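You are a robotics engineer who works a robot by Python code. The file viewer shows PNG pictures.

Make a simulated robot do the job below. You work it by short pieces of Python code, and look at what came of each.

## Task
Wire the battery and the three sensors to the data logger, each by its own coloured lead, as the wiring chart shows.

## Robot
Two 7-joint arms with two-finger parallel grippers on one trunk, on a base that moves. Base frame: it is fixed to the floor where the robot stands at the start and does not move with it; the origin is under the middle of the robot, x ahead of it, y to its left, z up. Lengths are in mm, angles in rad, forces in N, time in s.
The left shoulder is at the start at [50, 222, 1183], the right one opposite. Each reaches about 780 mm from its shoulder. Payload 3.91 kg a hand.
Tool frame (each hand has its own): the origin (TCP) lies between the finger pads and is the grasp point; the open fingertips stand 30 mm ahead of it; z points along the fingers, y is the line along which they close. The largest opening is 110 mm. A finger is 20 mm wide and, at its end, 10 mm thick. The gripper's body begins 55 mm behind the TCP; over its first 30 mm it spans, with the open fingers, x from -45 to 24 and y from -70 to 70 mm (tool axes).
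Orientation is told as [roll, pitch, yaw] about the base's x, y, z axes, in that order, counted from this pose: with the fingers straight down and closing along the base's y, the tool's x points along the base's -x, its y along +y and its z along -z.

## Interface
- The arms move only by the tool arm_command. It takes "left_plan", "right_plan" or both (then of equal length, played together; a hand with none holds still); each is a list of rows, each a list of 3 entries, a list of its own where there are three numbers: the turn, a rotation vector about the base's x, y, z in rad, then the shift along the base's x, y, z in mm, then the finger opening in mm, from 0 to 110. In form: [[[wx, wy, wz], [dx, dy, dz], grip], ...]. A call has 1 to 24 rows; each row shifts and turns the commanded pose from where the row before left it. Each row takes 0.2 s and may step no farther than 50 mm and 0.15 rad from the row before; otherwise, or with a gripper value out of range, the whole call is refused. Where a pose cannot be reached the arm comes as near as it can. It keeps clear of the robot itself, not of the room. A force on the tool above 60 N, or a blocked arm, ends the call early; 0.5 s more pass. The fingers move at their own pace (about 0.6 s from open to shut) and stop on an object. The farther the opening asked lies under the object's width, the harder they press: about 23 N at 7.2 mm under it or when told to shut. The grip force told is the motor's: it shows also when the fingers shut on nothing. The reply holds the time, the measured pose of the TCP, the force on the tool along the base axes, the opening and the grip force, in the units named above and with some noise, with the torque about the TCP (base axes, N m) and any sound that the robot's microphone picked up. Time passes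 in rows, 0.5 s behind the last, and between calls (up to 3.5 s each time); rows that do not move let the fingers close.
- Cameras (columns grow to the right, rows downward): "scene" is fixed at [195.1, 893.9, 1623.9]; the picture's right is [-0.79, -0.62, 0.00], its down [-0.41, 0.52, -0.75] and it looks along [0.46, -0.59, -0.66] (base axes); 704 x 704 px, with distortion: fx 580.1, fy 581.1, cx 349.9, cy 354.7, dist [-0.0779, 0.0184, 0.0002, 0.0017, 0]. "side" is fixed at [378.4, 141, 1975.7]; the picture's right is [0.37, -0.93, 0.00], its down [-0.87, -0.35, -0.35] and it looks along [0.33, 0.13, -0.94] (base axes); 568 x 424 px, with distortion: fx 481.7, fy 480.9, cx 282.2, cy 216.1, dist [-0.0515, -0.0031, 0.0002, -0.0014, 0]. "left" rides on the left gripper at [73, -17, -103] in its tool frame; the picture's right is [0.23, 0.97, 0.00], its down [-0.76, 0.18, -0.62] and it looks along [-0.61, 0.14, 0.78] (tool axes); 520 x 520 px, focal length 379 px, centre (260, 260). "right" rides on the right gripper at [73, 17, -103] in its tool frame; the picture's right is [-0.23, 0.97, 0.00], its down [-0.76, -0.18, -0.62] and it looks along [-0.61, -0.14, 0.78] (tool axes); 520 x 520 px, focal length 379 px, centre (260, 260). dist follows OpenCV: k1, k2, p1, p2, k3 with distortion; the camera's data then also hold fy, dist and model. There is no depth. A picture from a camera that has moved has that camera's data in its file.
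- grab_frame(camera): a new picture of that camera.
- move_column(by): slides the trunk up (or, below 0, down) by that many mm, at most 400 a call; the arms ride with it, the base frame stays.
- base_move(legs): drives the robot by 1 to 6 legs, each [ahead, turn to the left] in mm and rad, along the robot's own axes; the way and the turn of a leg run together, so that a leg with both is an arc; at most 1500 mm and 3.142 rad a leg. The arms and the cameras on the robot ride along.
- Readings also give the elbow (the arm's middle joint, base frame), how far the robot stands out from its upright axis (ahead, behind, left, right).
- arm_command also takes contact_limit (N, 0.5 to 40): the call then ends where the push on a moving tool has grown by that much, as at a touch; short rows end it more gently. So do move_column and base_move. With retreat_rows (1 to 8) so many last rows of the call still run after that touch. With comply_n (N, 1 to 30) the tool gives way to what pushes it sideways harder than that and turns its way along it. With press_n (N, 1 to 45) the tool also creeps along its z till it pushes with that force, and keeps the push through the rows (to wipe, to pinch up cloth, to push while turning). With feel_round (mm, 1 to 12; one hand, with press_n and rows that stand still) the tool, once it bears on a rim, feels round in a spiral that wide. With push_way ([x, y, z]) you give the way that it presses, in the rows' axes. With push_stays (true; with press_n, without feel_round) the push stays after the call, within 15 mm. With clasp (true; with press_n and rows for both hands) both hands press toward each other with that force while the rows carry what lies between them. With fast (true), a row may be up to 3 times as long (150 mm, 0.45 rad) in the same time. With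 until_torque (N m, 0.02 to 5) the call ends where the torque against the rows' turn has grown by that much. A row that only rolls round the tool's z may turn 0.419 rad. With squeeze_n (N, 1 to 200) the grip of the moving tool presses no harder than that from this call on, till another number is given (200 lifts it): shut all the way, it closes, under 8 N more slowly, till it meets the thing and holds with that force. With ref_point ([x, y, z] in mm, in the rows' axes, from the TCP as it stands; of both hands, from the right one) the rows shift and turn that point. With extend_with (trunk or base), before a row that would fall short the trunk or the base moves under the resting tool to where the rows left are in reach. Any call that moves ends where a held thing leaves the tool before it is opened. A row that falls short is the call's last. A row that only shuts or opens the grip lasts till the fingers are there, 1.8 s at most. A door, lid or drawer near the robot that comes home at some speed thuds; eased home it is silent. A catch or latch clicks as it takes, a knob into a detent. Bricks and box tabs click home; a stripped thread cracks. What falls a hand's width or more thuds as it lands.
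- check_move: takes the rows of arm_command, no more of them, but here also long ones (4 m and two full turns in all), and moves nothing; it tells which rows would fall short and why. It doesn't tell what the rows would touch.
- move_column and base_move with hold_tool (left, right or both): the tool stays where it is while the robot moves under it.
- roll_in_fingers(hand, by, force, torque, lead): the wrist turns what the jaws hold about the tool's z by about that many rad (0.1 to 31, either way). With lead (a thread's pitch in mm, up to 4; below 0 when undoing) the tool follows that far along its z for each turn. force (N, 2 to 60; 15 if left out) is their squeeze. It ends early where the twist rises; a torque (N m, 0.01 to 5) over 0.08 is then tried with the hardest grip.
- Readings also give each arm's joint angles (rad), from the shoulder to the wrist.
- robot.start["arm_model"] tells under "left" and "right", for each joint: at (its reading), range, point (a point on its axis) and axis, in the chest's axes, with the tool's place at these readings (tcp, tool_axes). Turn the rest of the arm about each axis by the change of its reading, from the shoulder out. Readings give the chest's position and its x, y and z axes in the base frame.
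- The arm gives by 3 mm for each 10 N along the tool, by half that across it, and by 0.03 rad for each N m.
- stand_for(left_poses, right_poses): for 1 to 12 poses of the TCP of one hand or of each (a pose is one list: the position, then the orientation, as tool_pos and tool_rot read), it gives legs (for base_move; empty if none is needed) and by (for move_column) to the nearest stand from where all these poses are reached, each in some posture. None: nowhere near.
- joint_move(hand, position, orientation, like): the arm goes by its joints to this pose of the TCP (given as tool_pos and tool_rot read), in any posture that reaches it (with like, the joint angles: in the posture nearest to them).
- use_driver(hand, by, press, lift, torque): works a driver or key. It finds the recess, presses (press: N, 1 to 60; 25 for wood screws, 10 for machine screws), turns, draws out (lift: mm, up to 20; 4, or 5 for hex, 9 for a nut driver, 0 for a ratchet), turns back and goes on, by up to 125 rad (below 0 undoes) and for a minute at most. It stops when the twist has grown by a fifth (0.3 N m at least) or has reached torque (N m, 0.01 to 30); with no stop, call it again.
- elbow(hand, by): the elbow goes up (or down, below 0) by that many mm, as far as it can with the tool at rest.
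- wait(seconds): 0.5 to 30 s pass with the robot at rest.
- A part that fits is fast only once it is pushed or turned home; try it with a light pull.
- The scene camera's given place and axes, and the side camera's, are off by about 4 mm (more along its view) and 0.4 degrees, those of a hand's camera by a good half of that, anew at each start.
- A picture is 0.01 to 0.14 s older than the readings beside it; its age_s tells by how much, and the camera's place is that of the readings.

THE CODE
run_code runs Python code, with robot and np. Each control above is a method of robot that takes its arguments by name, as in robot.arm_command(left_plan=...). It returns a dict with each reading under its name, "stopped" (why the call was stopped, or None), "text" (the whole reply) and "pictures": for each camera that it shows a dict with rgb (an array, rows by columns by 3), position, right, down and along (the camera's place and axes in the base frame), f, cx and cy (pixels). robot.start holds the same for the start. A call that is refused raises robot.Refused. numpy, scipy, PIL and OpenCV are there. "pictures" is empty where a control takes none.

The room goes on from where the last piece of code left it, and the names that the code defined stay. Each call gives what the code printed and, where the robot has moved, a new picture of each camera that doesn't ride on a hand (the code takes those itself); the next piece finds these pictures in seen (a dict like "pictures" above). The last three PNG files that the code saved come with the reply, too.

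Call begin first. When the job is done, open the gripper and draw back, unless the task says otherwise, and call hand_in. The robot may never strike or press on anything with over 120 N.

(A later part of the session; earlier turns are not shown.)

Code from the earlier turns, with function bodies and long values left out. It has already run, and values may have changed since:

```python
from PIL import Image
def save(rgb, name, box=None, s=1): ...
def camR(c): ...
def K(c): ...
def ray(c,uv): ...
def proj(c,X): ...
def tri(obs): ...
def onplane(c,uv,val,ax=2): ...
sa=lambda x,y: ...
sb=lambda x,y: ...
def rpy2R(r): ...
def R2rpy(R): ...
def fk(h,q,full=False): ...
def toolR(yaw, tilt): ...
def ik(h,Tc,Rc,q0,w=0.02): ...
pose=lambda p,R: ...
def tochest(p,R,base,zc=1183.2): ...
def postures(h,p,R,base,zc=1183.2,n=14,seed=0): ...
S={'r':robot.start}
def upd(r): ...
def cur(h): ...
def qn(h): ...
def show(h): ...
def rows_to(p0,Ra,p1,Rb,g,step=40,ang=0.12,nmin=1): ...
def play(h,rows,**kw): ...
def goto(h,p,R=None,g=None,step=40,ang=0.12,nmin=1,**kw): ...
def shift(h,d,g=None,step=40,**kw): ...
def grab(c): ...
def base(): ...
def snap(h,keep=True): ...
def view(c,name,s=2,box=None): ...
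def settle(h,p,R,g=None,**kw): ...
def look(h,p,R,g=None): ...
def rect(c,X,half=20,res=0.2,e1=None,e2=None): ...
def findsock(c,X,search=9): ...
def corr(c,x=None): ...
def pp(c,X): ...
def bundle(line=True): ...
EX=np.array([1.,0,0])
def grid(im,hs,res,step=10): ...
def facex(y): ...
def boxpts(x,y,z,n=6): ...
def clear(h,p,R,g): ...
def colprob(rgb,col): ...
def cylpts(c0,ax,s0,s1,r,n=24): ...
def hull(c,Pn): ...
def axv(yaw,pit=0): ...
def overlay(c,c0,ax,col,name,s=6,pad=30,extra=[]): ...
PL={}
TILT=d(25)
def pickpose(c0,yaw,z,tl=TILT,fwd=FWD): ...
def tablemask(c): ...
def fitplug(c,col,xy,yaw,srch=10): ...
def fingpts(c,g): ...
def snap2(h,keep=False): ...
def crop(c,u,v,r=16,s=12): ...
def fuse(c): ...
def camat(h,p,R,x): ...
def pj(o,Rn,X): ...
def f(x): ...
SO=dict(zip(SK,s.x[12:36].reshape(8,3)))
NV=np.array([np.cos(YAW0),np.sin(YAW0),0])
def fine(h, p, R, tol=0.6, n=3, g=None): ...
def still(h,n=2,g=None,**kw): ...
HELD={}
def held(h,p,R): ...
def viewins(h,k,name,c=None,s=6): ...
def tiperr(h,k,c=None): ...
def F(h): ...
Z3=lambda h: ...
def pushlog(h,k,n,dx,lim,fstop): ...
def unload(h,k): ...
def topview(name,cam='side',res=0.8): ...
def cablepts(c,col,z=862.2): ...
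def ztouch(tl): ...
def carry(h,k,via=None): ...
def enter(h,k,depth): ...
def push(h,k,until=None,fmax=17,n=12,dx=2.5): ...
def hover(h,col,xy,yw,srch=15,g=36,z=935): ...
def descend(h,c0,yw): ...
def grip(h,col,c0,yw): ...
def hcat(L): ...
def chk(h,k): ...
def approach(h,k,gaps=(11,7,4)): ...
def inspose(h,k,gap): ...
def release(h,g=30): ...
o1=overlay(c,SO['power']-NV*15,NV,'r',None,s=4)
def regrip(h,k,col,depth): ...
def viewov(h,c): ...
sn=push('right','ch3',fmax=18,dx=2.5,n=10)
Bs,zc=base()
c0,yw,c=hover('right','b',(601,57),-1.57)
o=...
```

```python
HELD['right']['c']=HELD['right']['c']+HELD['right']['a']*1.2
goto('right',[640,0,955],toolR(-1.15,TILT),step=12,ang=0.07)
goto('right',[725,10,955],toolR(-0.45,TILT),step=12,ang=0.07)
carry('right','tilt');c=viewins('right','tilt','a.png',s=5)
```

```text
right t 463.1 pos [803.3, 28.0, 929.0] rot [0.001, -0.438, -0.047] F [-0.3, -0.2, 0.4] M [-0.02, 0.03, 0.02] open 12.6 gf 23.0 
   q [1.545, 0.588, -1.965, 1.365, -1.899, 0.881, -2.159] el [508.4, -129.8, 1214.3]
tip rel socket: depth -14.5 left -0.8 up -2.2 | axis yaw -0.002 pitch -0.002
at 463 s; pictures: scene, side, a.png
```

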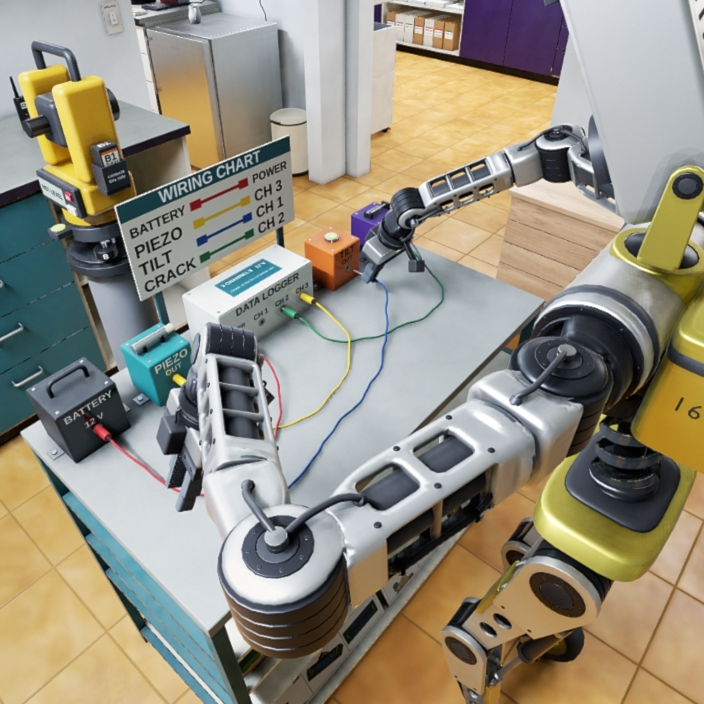

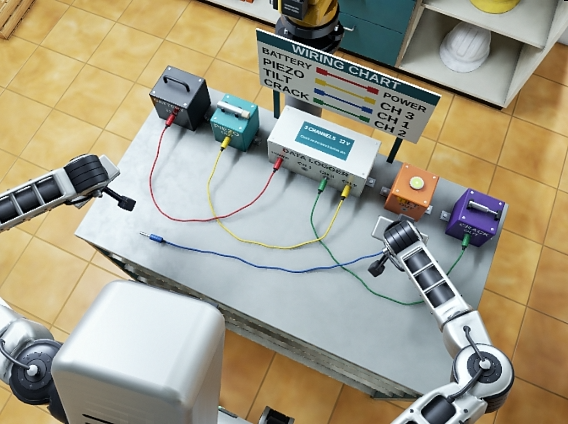

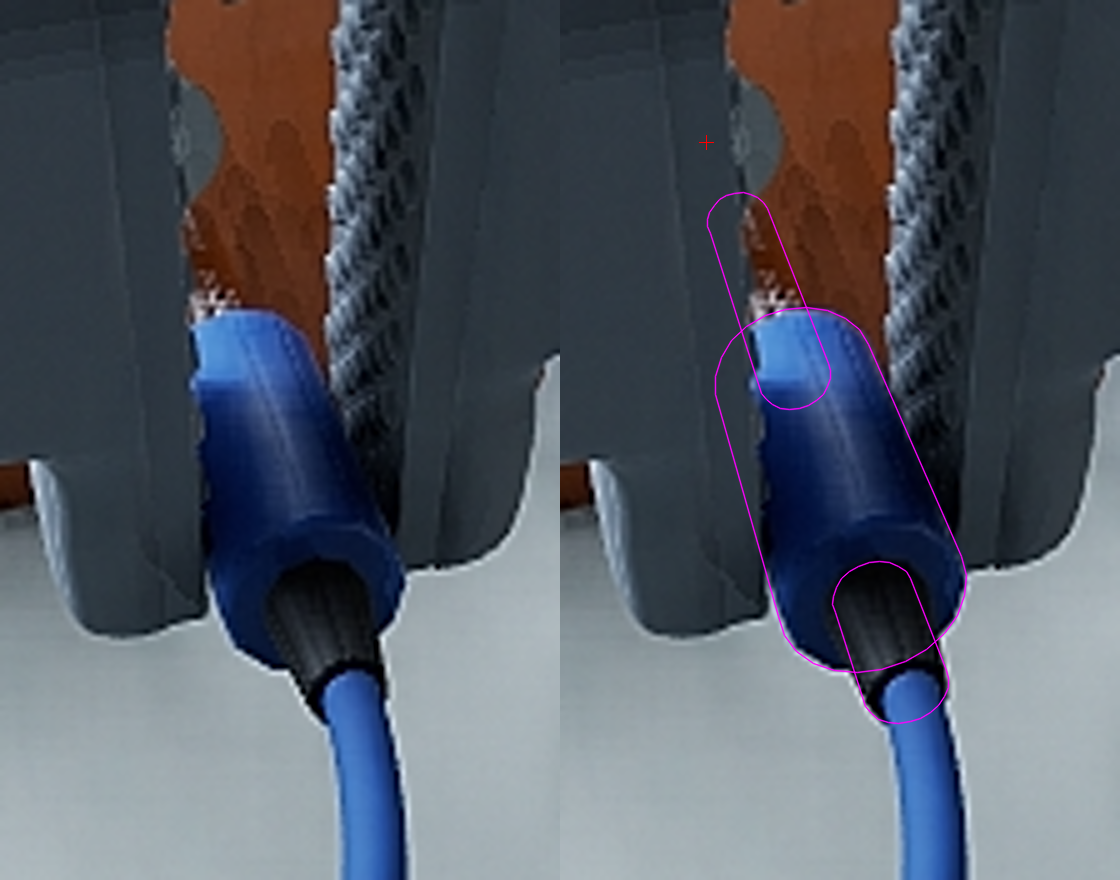

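```python
approach('right','tilt')
sn=False
if enter('right','tilt',16): sn=push('right','tilt',fmax=19)
print('snap',sn);viewins('right','tilt','a.png',s=5);
if sn:
    unload('right','tilt');release('right');c=snap2('right');overlay(c,SO['tilt']-NV*15,NV,'b','b.png',s=4)
    goto('right',[660,-150,1050],toolR(-0.6,TILT));topview('c.png')
```

```text
gap 11 [-10.95  -0.01  -0.39]
gap 7 [-7.58 -0.66 -0.33]
gap 4 [-4.13  0.26  1.33]
STOPPED: stopped in row 18 (right hand): the force on the tool changed by as much as was asked; the commanded pose now lies on the row's line, as far along as the tool got
entered [11.43  0.15  0.02] [-0.23  0.59 -3.1 ]
snap False
tip rel socket: depth 11.4 left 0.1 up 0.0 | axis yaw -0.005 pitch -0.008
at 470 s; pictures: scene, side, a.png
```

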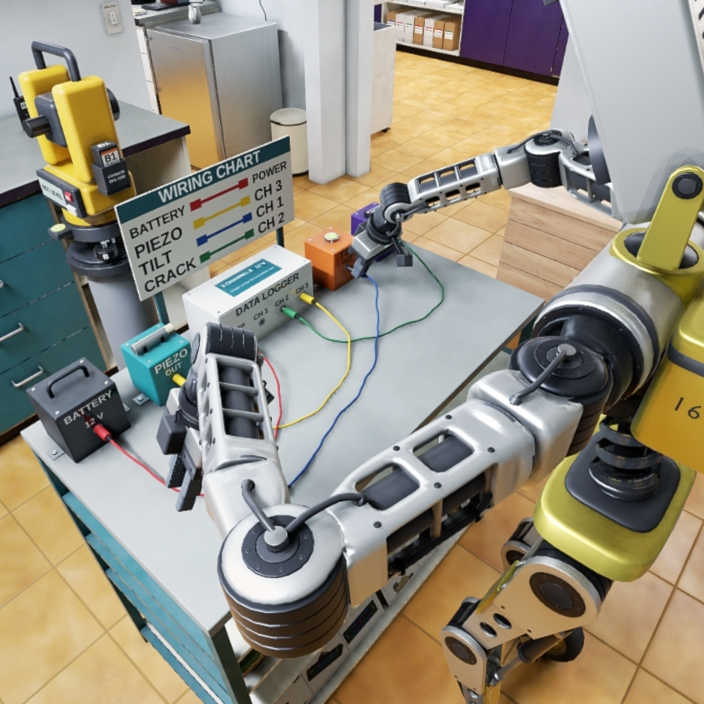

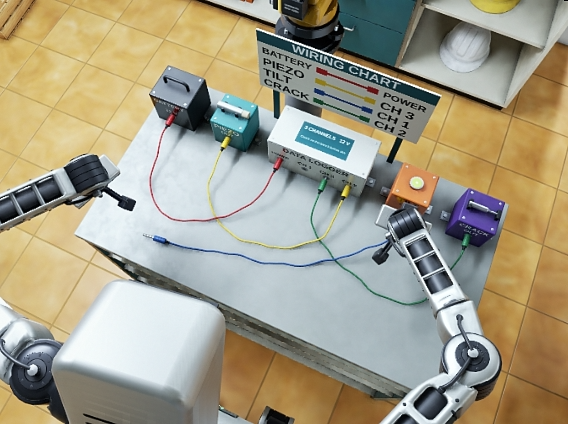

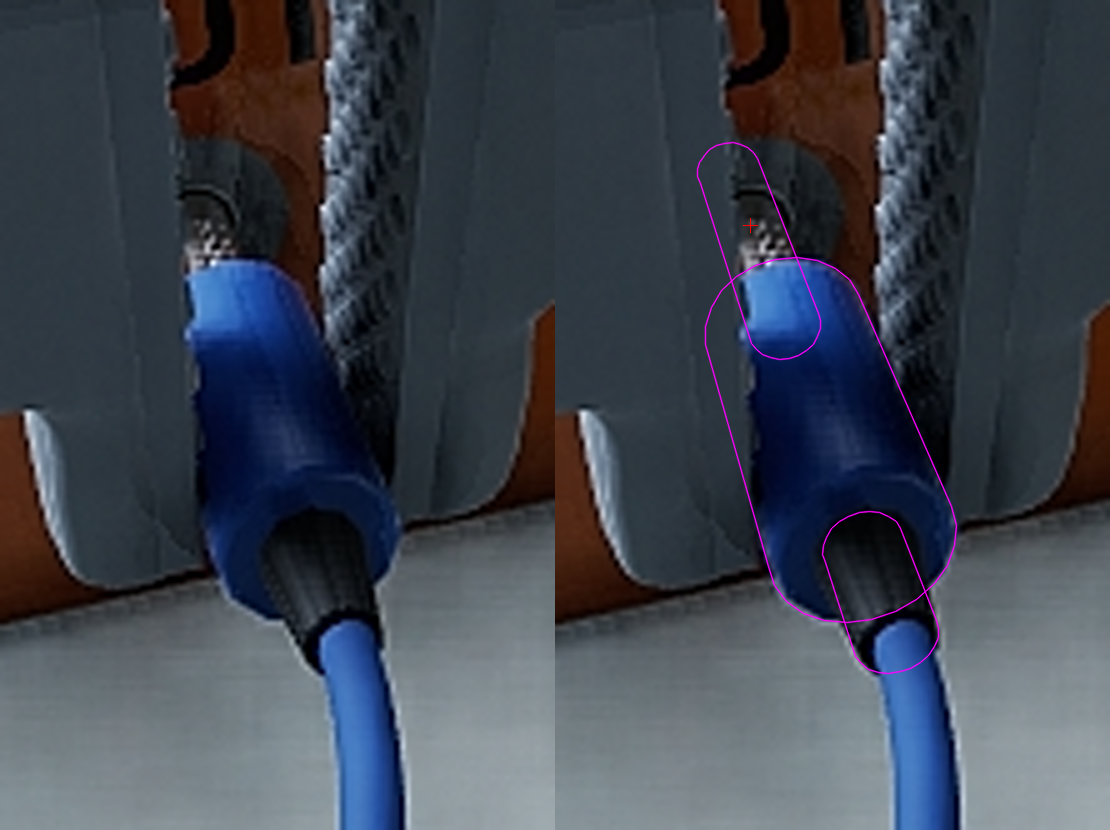

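```python
shift('right',[0,0,-0.6])
sn=push('right','tilt',fmax=19,n=16)
print('snap',sn);viewins('right','tilt','a.png',s=5);
if sn:
    unload('right','tilt');release('right');c=snap2('right');overlay(c,SO['tilt']-NV*15,NV,'b','b.png',s=4)
    goto('right',[660,-150,1050],toolR(-0.6,TILT));topview('c.png')
```

```text
[12.38  0.1  -0.87] F [-3.   -0.03 -1.4 ] 12.6
[16.62 -0.02 -0.82] F [-2.79 -0.22 -2.4 ] 12.6
[17.94  0.51 -0.63] F [-3.19 -0.24 -3.2 ] 12.5
[19.19 -0.07 -0.84] F [-4.56 -0.9  -1.2 ] 12.5
[20.23  0.69 -0.67] F [-7.35  1.07 -3.  ] 12.5
[23.89  0.76 -0.58] F [-9.21 -0.01  1.  ] 13.2
[25.66  0.09 -0.61] F [-8.44 -1.48  1.7 ] 12.9
[28.11  0.94 -0.25] F [-9.63  0.37 -0.2 ] 12.9
  >> heard: snap
[30.51  0.18 -1.12] F [-8.85 -1.29 -0.3 ] 12.8
[32.43  0.29 -0.62] F [-10.92   0.12   1.2 ] 12.8
[32.01  0.53 -1.64] F [-17.29  -0.57   3.  ] 12.8
snap True
tip rel socket: depth 32.0 left 0.5 up -1.6 | axis yaw -0.003 pitch -0.017
unload [31.94 -0.15 -1.18] [-5.66 -1.05 -0.7 ]
unload [32.02 -0.04 -1.24] [-1.38 -0.56 -0.2 ]
at 488 s; pictures: scene, side, a.png, b.png, c.png
```

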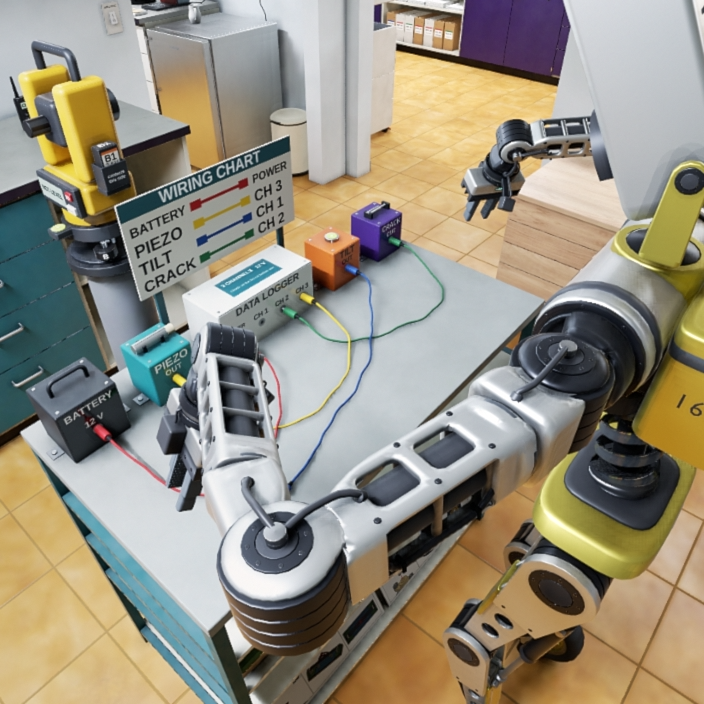

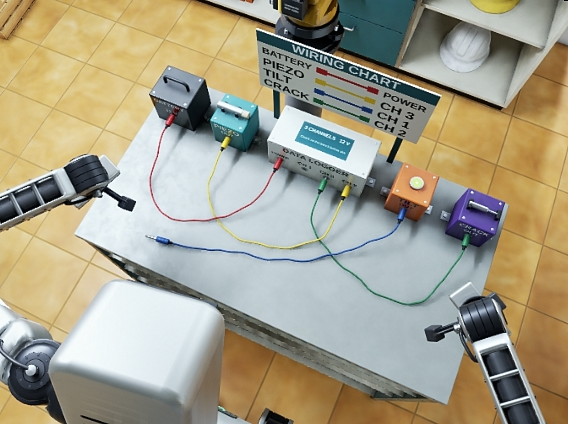

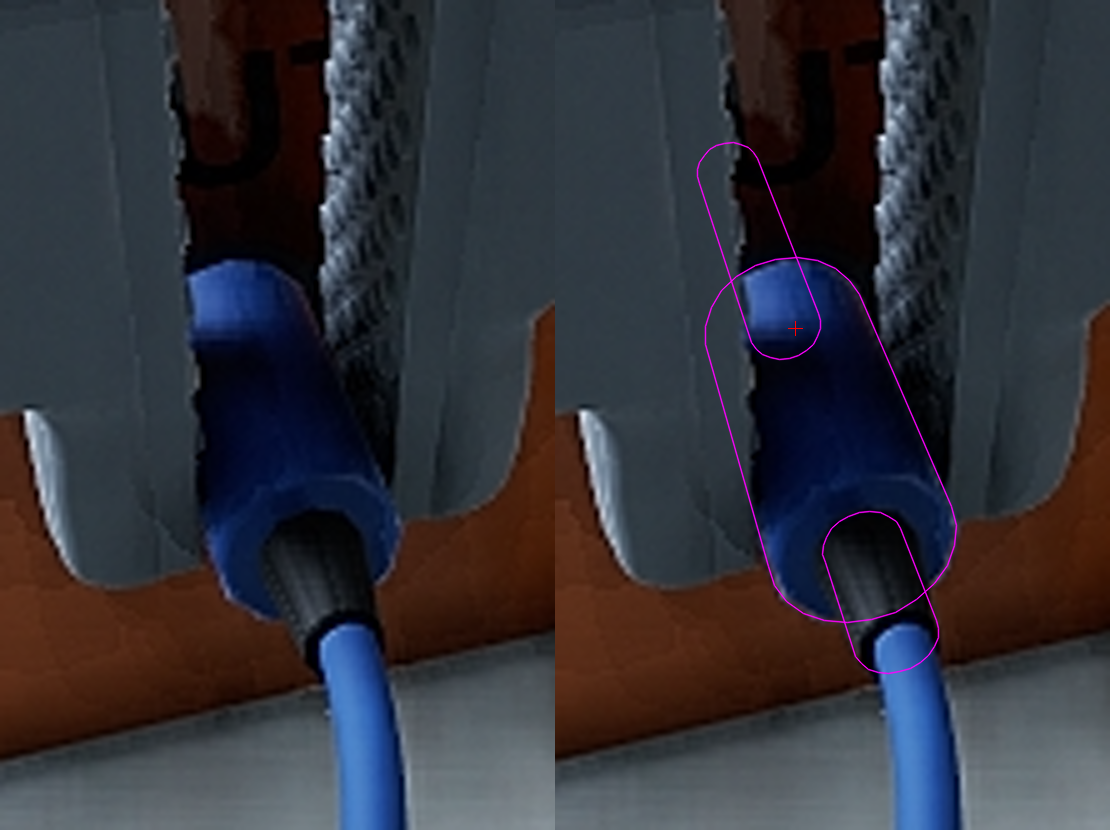

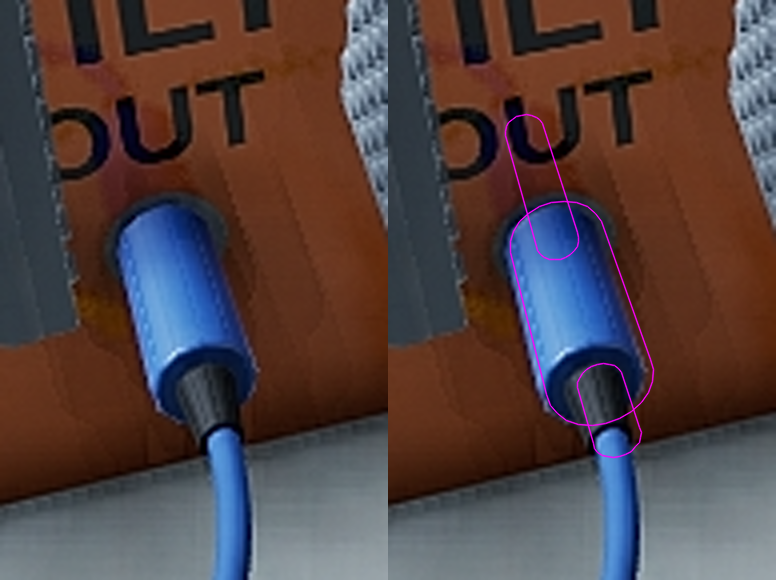

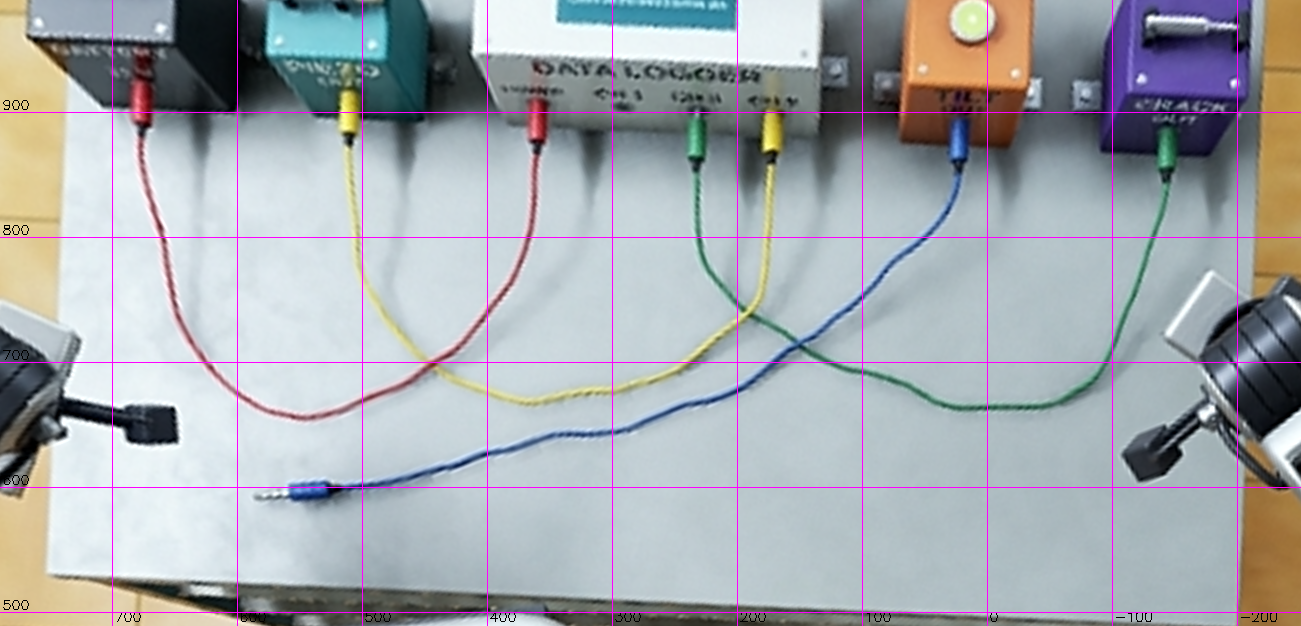

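```python
Bs,zc=base()
for z in (985,935,892): print(ik('left',*tochest(*pickpose(np.array([597,541,0.]),1.66,z),Bs,zc),np.array([1.45,.7,-1.8,1.8,-1.8,1.7,-.3]),w=1))
c0,yw,c=hover('left','b',(597,541),1.66);PL['bL']=(c0,yw);show('left');view(c,'b.png',1.5)
if descend('left',c0,yw):
    o=grip('left','b',c0,yw);Image.fromarray(o).save('a.png')
```

```text
(array([ 1.54,  0.95, -1.8 ,  2.06, -1.85,  1.77, -0.32]), np.float64(0.0024510800159574095))
(array([ 1.45,  0.92, -1.87,  1.99, -1.94,  1.66, -0.3 ]), np.float64(0.002537905405606963))
(array([ 1.37,  0.88, -1.91,  1.92, -2.01,  1.58, -0.28]), np.float64(0.0026720421432267073))
plug [599.34 541.34 867.  ] 1.673 {'fing': (257.0, 0.9), 'body': (214.8, 72.0), 'cam': (237.6, 66.5)} ik (array([ 1.26,  0.9 , -1.74,  1.92, -2.05,  1.67, -0.32]), np.float64(0.0008018853245364418))
left t 491.1 pos [596.3, 528.7, 937.2] rot [-0.005, -0.428, 1.658] F [0.4, 0.5, -0.3] M [-0.04, -0.02, -0.06] open 35.8 gf 0.1 
   q [1.333, 0.955, -1.698, 2.023, -1.981, 1.752, -0.332] el [471.1, 696.5, 1178.9]
STOPPED: stopped in row 11 (left hand): the force on the tool changed by as much as was asked; the commanded pose now lies on the row's line, as far along as the tool got
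touch z 891.2427205947325
before grip: plug in tool [-0.25  1.41 26.83] yaw diff 0.007 z 891.2300112656571 [ 0.31 -0.29  0.6 ]
{'c': array([-0.51,  0.  , 26.75]), 'a': array([-0.91,  0.  ,  0.42]), 'col': 'b'} 12.7 [0.57 0.73 0.1 ] [601.81 528.52 890.87]
at 502 s; pictures: scene, side, b.png, a.png
```

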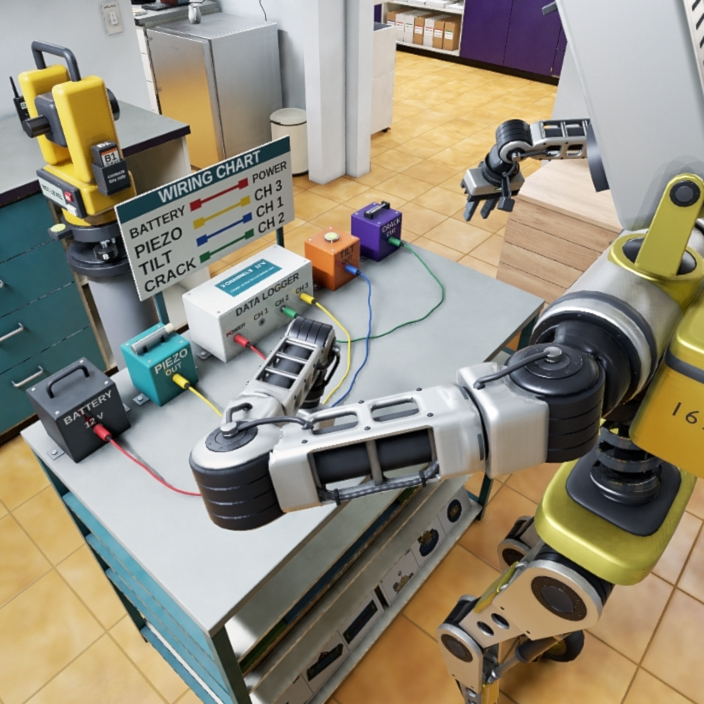

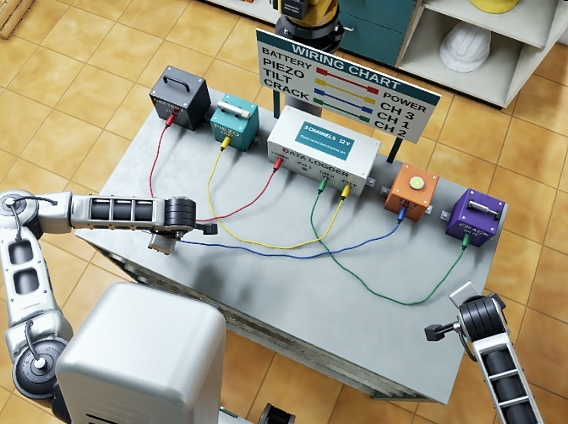

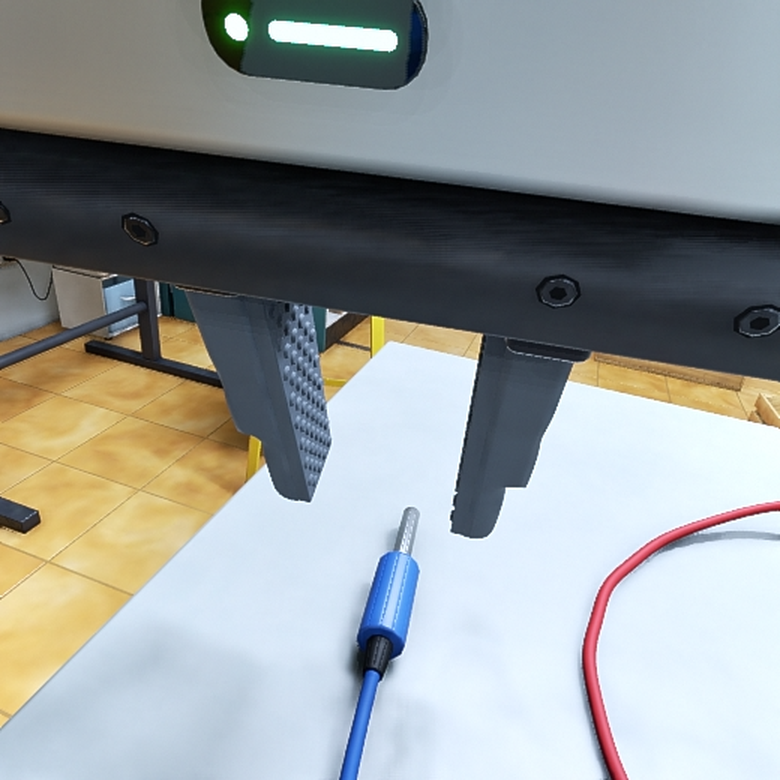

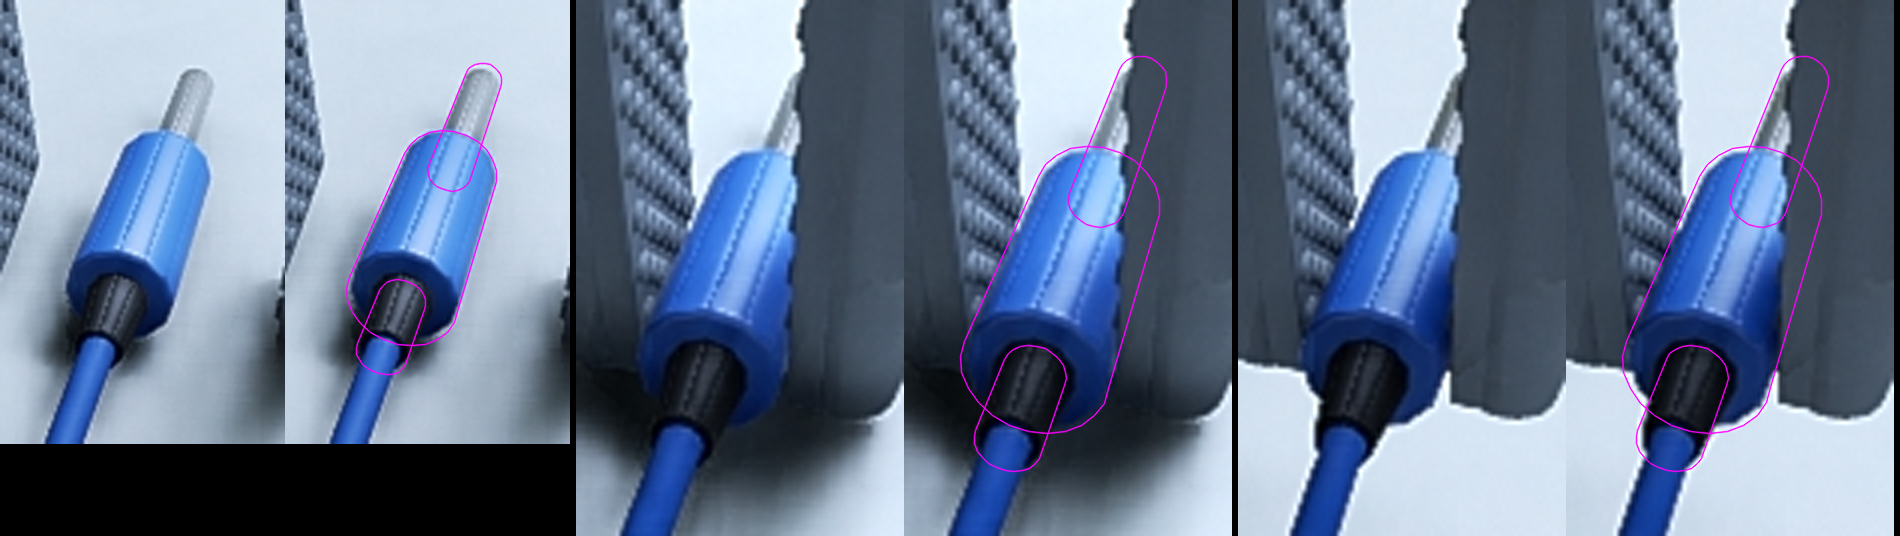

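```python
HELD['left']['c']=HELD['left']['c']+toolR(0,TILT).T@np.array([2.2,0,-1.0])
goto('left',[615,470,962],toolR(1.2,TILT),step=12,ang=0.07)
goto('left',[690,350,968],toolR(0.45,TILT),step=12,ang=0.07)
goto('left',[765,295,955],toolR(0.05,TILT),step=12,ang=0.07)
chk('left','ch1')
carry('left','ch1');c=viewins('left','ch1','a.png',s=5);view(c,'b.png',1.5)
```

```text
3 every row is in reach
(array([ 1.39,  0.1 , -1.67,  0.81, -1.95,  1.05, -2.3 ]), np.float64(0.016056518279990946))
left t 510.9 pos [813.6, 288.9, 928.6] rot [-0.003, -0.433, -0.043] F [0.1, 0.3, 0.8] M [0.0, 0.0, 0.02] open 12.7 gf 22.8 
   q [1.421, 0.258, -1.747, 1.213, -2.035, 1.096, -2.023] el [568.4, 516.2, 1174.4]
tip rel socket: depth -14.8 left -1.3 up -1.4 | axis yaw 0.001 pitch -0.000
at 511 s; pictures: scene, side, a.png, b.png
```

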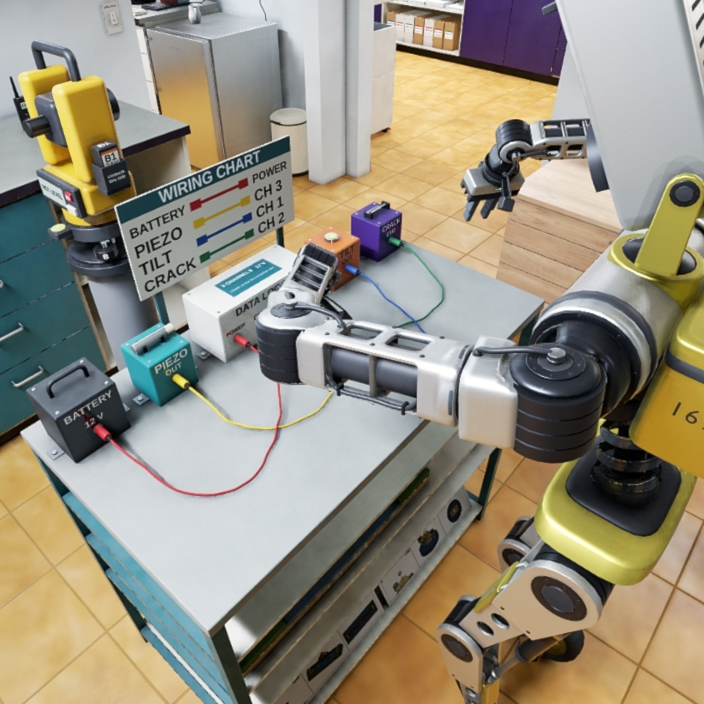

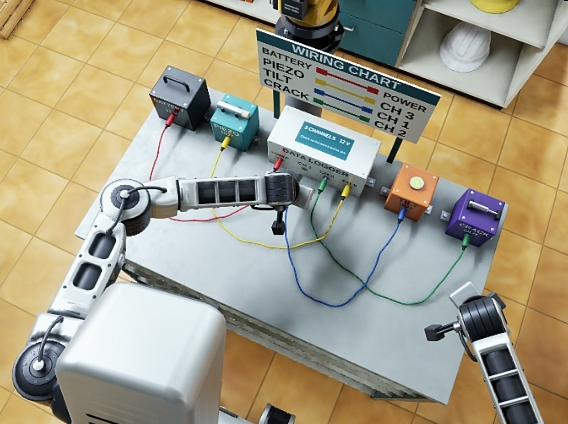

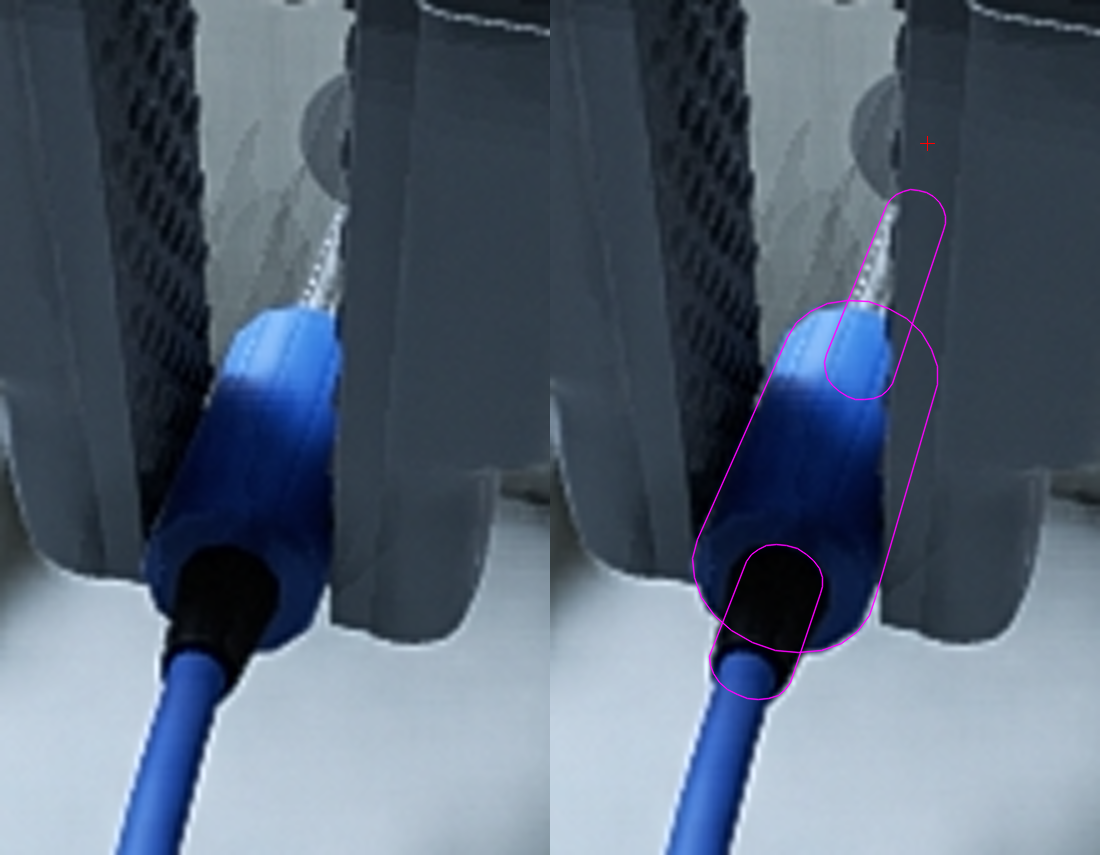

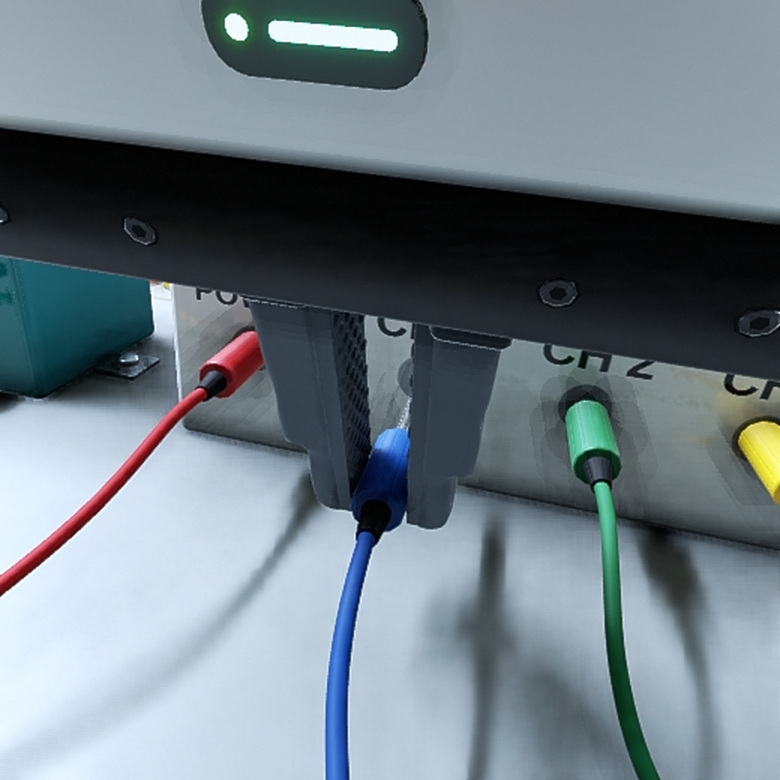

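```python
approach('left','ch1')
sn=False
enter('left','ch1',14)
if tiperr('left','ch1')[0]>6: sn=push('left','ch1',fmax=19,n=16)
print('snap',sn);viewins('left','ch1','a.png',s=5);
if sn:
    unload('left','ch1');release('left');c=snap2('left');overlay(c,SO['ch1']-NV*15,NV,'b','b.png',s=4)
```

```text
gap 11 [-10.59  -1.72   1.22]
gap 7 [-7.95 -0.83 -0.12]
gap 4 [-3.73 -0.33  0.61]
entered [12.17 -0.37 -0.43] [-1.78 -0.58 -0.3 ]
[15.42  0.29 -0.18] F [-3.44 -1.35  0.5 ] 12.7
[17.35 -0.53  0.84] F [-2.58 -0.61 -0.1 ] 12.7
[19.1  -0.38  0.48] F [-3.57 -0.86 -0.5 ] 12.7
[21.99 -0.05  0.25] F [-7.98 -0.56  0.1 ] 12.7
[21.93  0.27 -0.24] F [-10.18  -0.65   1.3 ] 12.7
[25.17 -0.81 -0.69] F [-9.91 -0.04 -0.9 ] 12.7
[27.81  0.21 -0.32] F [-9.09 -0.4   0.4 ] 12.7
[29.64  0.83 -0.28] F [-9.04  0.7   0.6 ] 12.7
  >> heard: snap
[31.92 -0.14  0.16] F [-8.18 -0.56  0.5 ] 12.7
[32.68 -0.05  0.29] F [-16.     1.99   0.1 ] 12.7
snap True
tip rel socket: depth 32.7 left -0.0 up 0.3 | axis yaw 0.001 pitch -0.014
unload [32.32  0.27  0.56] [-4.98 -0.52 -0.5 ]
unload [32.46  0.1   0.55] [-0.07 -0.7  -1.5 ]
at 533 s; pictures: scene, side, a.png, b.png
```

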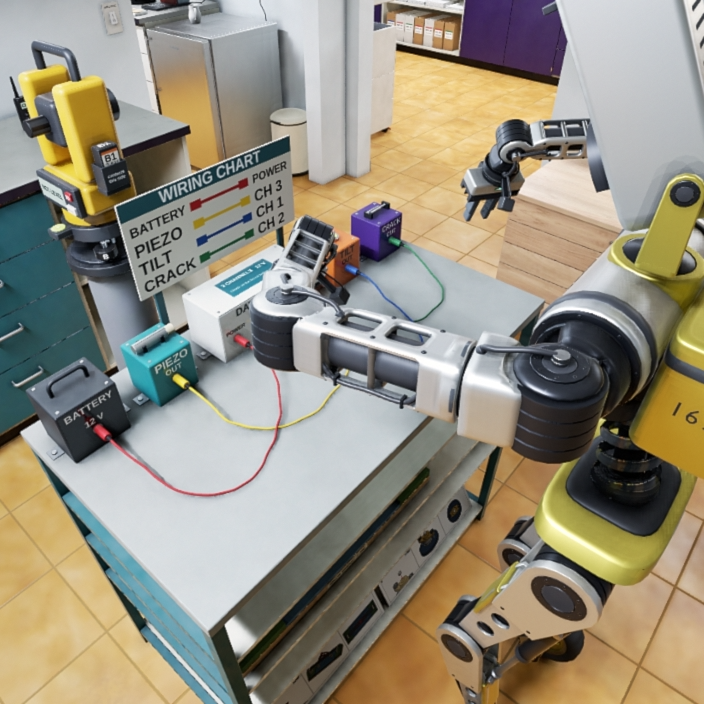

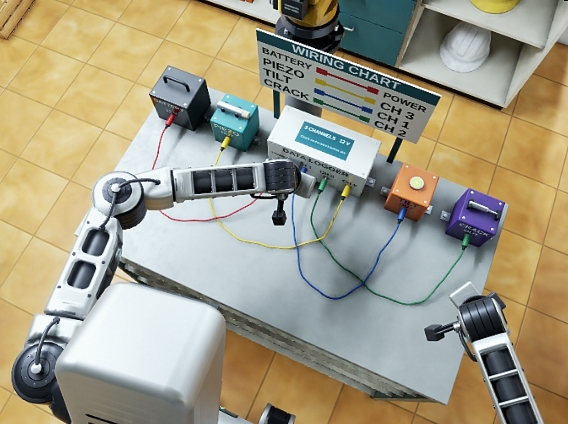

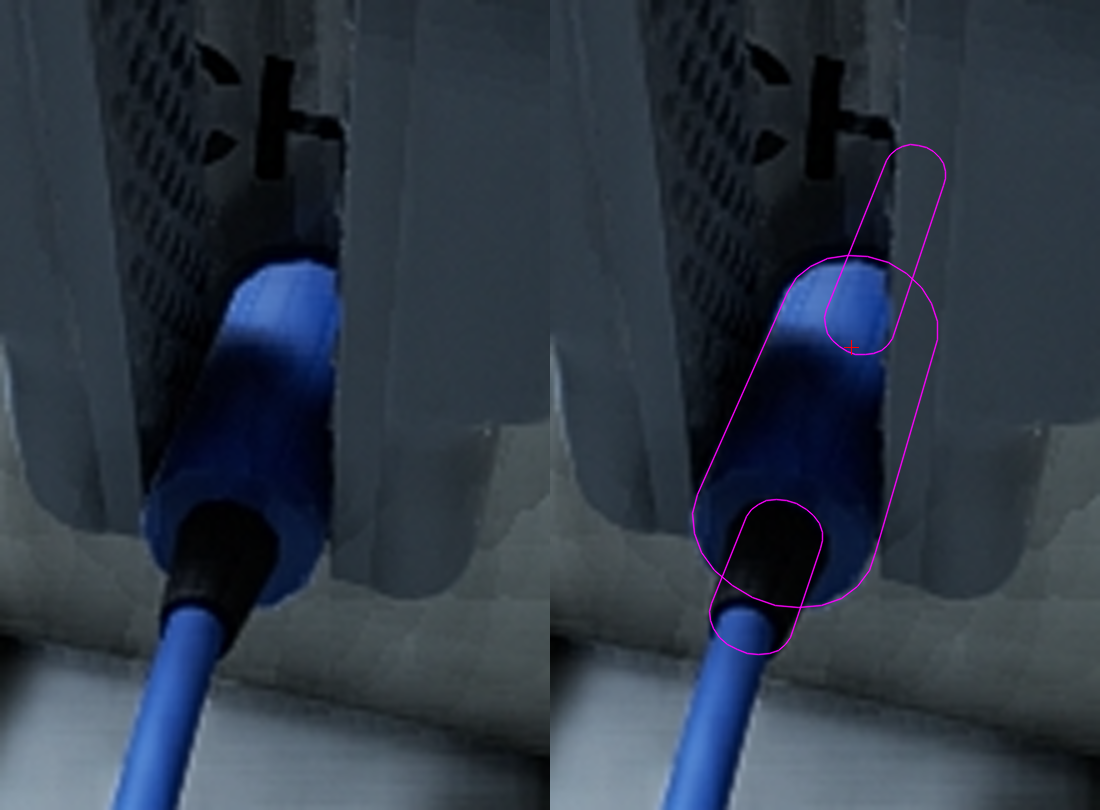

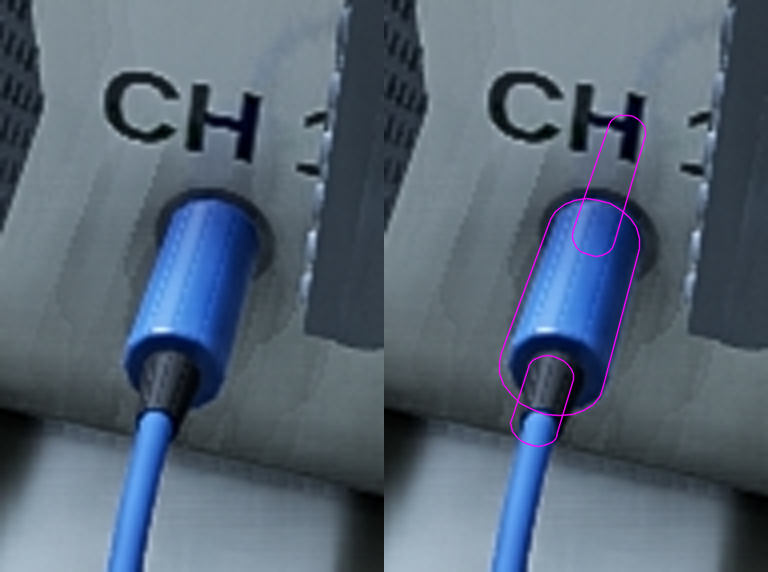

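```python
goto('left',[720,480,1040],toolR(0.2,TILT));goto('left',[620,660,1060],toolR(0.4,TILT))
o=regrip('right','ch2','g',22);Image.fromarray(o).save('a.png');print(tiperr('right','ch2'),F('right'));chk('right','ch2')
```

```text
{'fing': (5.3, 36.3), 'body': (21.8, 107.5), 'cam': (109.8, 101.9)}
[21.81  0.32  0.46] [ 0.14 -0.89 -0.4 ]
1 every row is in reach
(array([ 1.41, -0.14, -1.8 ,  0.54, -1.8 ,  1.01, -2.32]), np.float64(0.008246442491267257))
at 543 s; pictures: scene, side, a.png
```

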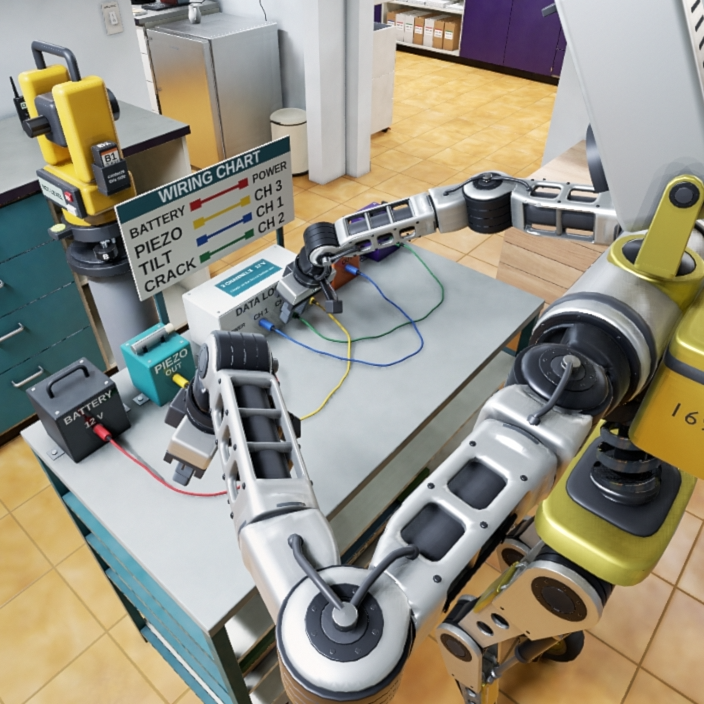

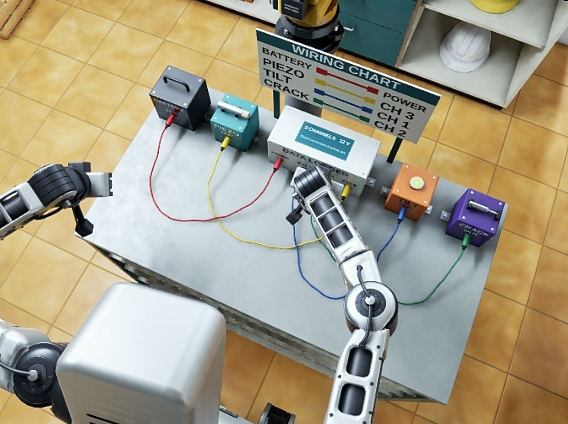

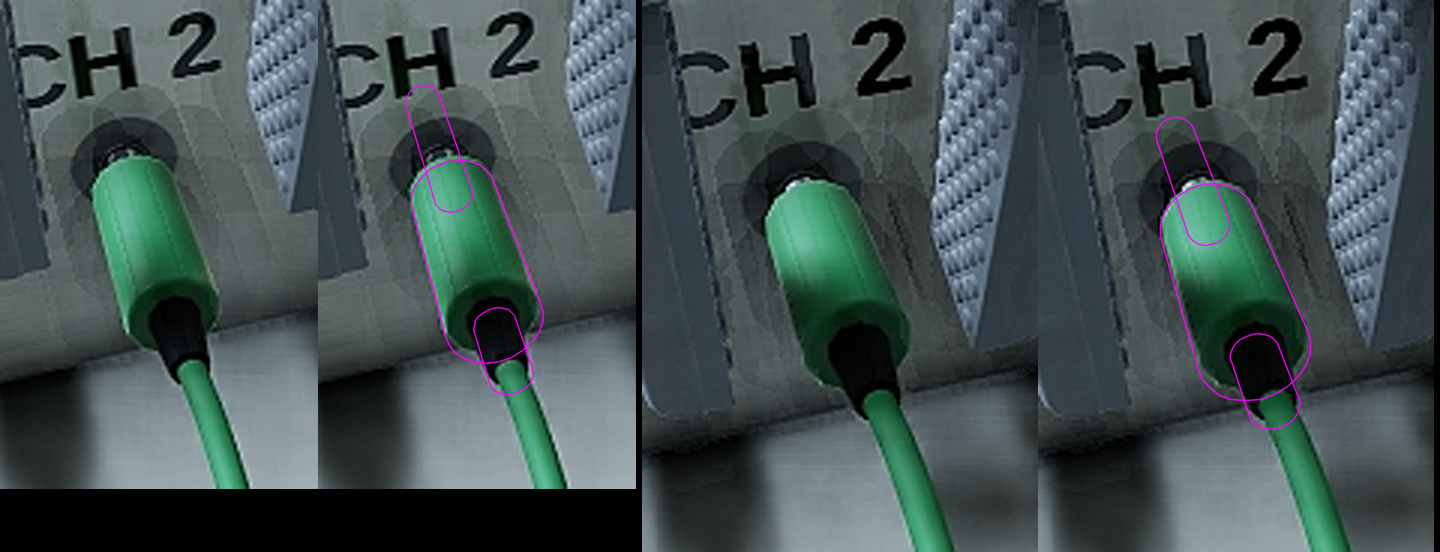

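```python
still('right',2,g=18);still('right',1,g=0);still('right',3);print(F('right'),S['r']['right_opening'])
sn=push('right','ch2',fmax=18,dx=2.5,n=12);print(sn);viewins('right','ch2','a.png',s=5);
if sn:
    unload('right','ch2');release('right');c=snap2('right');overlay(c,SO['ch2']-NV*15,NV,'g','b.png',s=4)
```

```text
[ 0.21 -0.19 -0.1 ] 12.7
[22.25  0.19  0.79] F [-9.03 -1.8   4.  ] 12.7
[24.41  0.13  0.15] F [-9.72 -2.03  3.1 ] 12.7
[23.95  0.48  0.23] F [-8.64 -1.49  1.1 ] 12.7
  >> heard: snap
[27.75 -0.33  0.66] F [-9.44 -1.62 -0.9 ] 12.7
[29.6  -0.23  0.09] F [-13.71  -2.31   1.4 ] 12.7
True
tip rel socket: depth 29.6 left -0.2 up 0.1 | axis yaw -0.000 pitch -0.012
unload [29.67  0.13  0.42] [-3.   -0.03 -0.2 ]
at 554 s; pictures: scene, side, a.png, b.png
```

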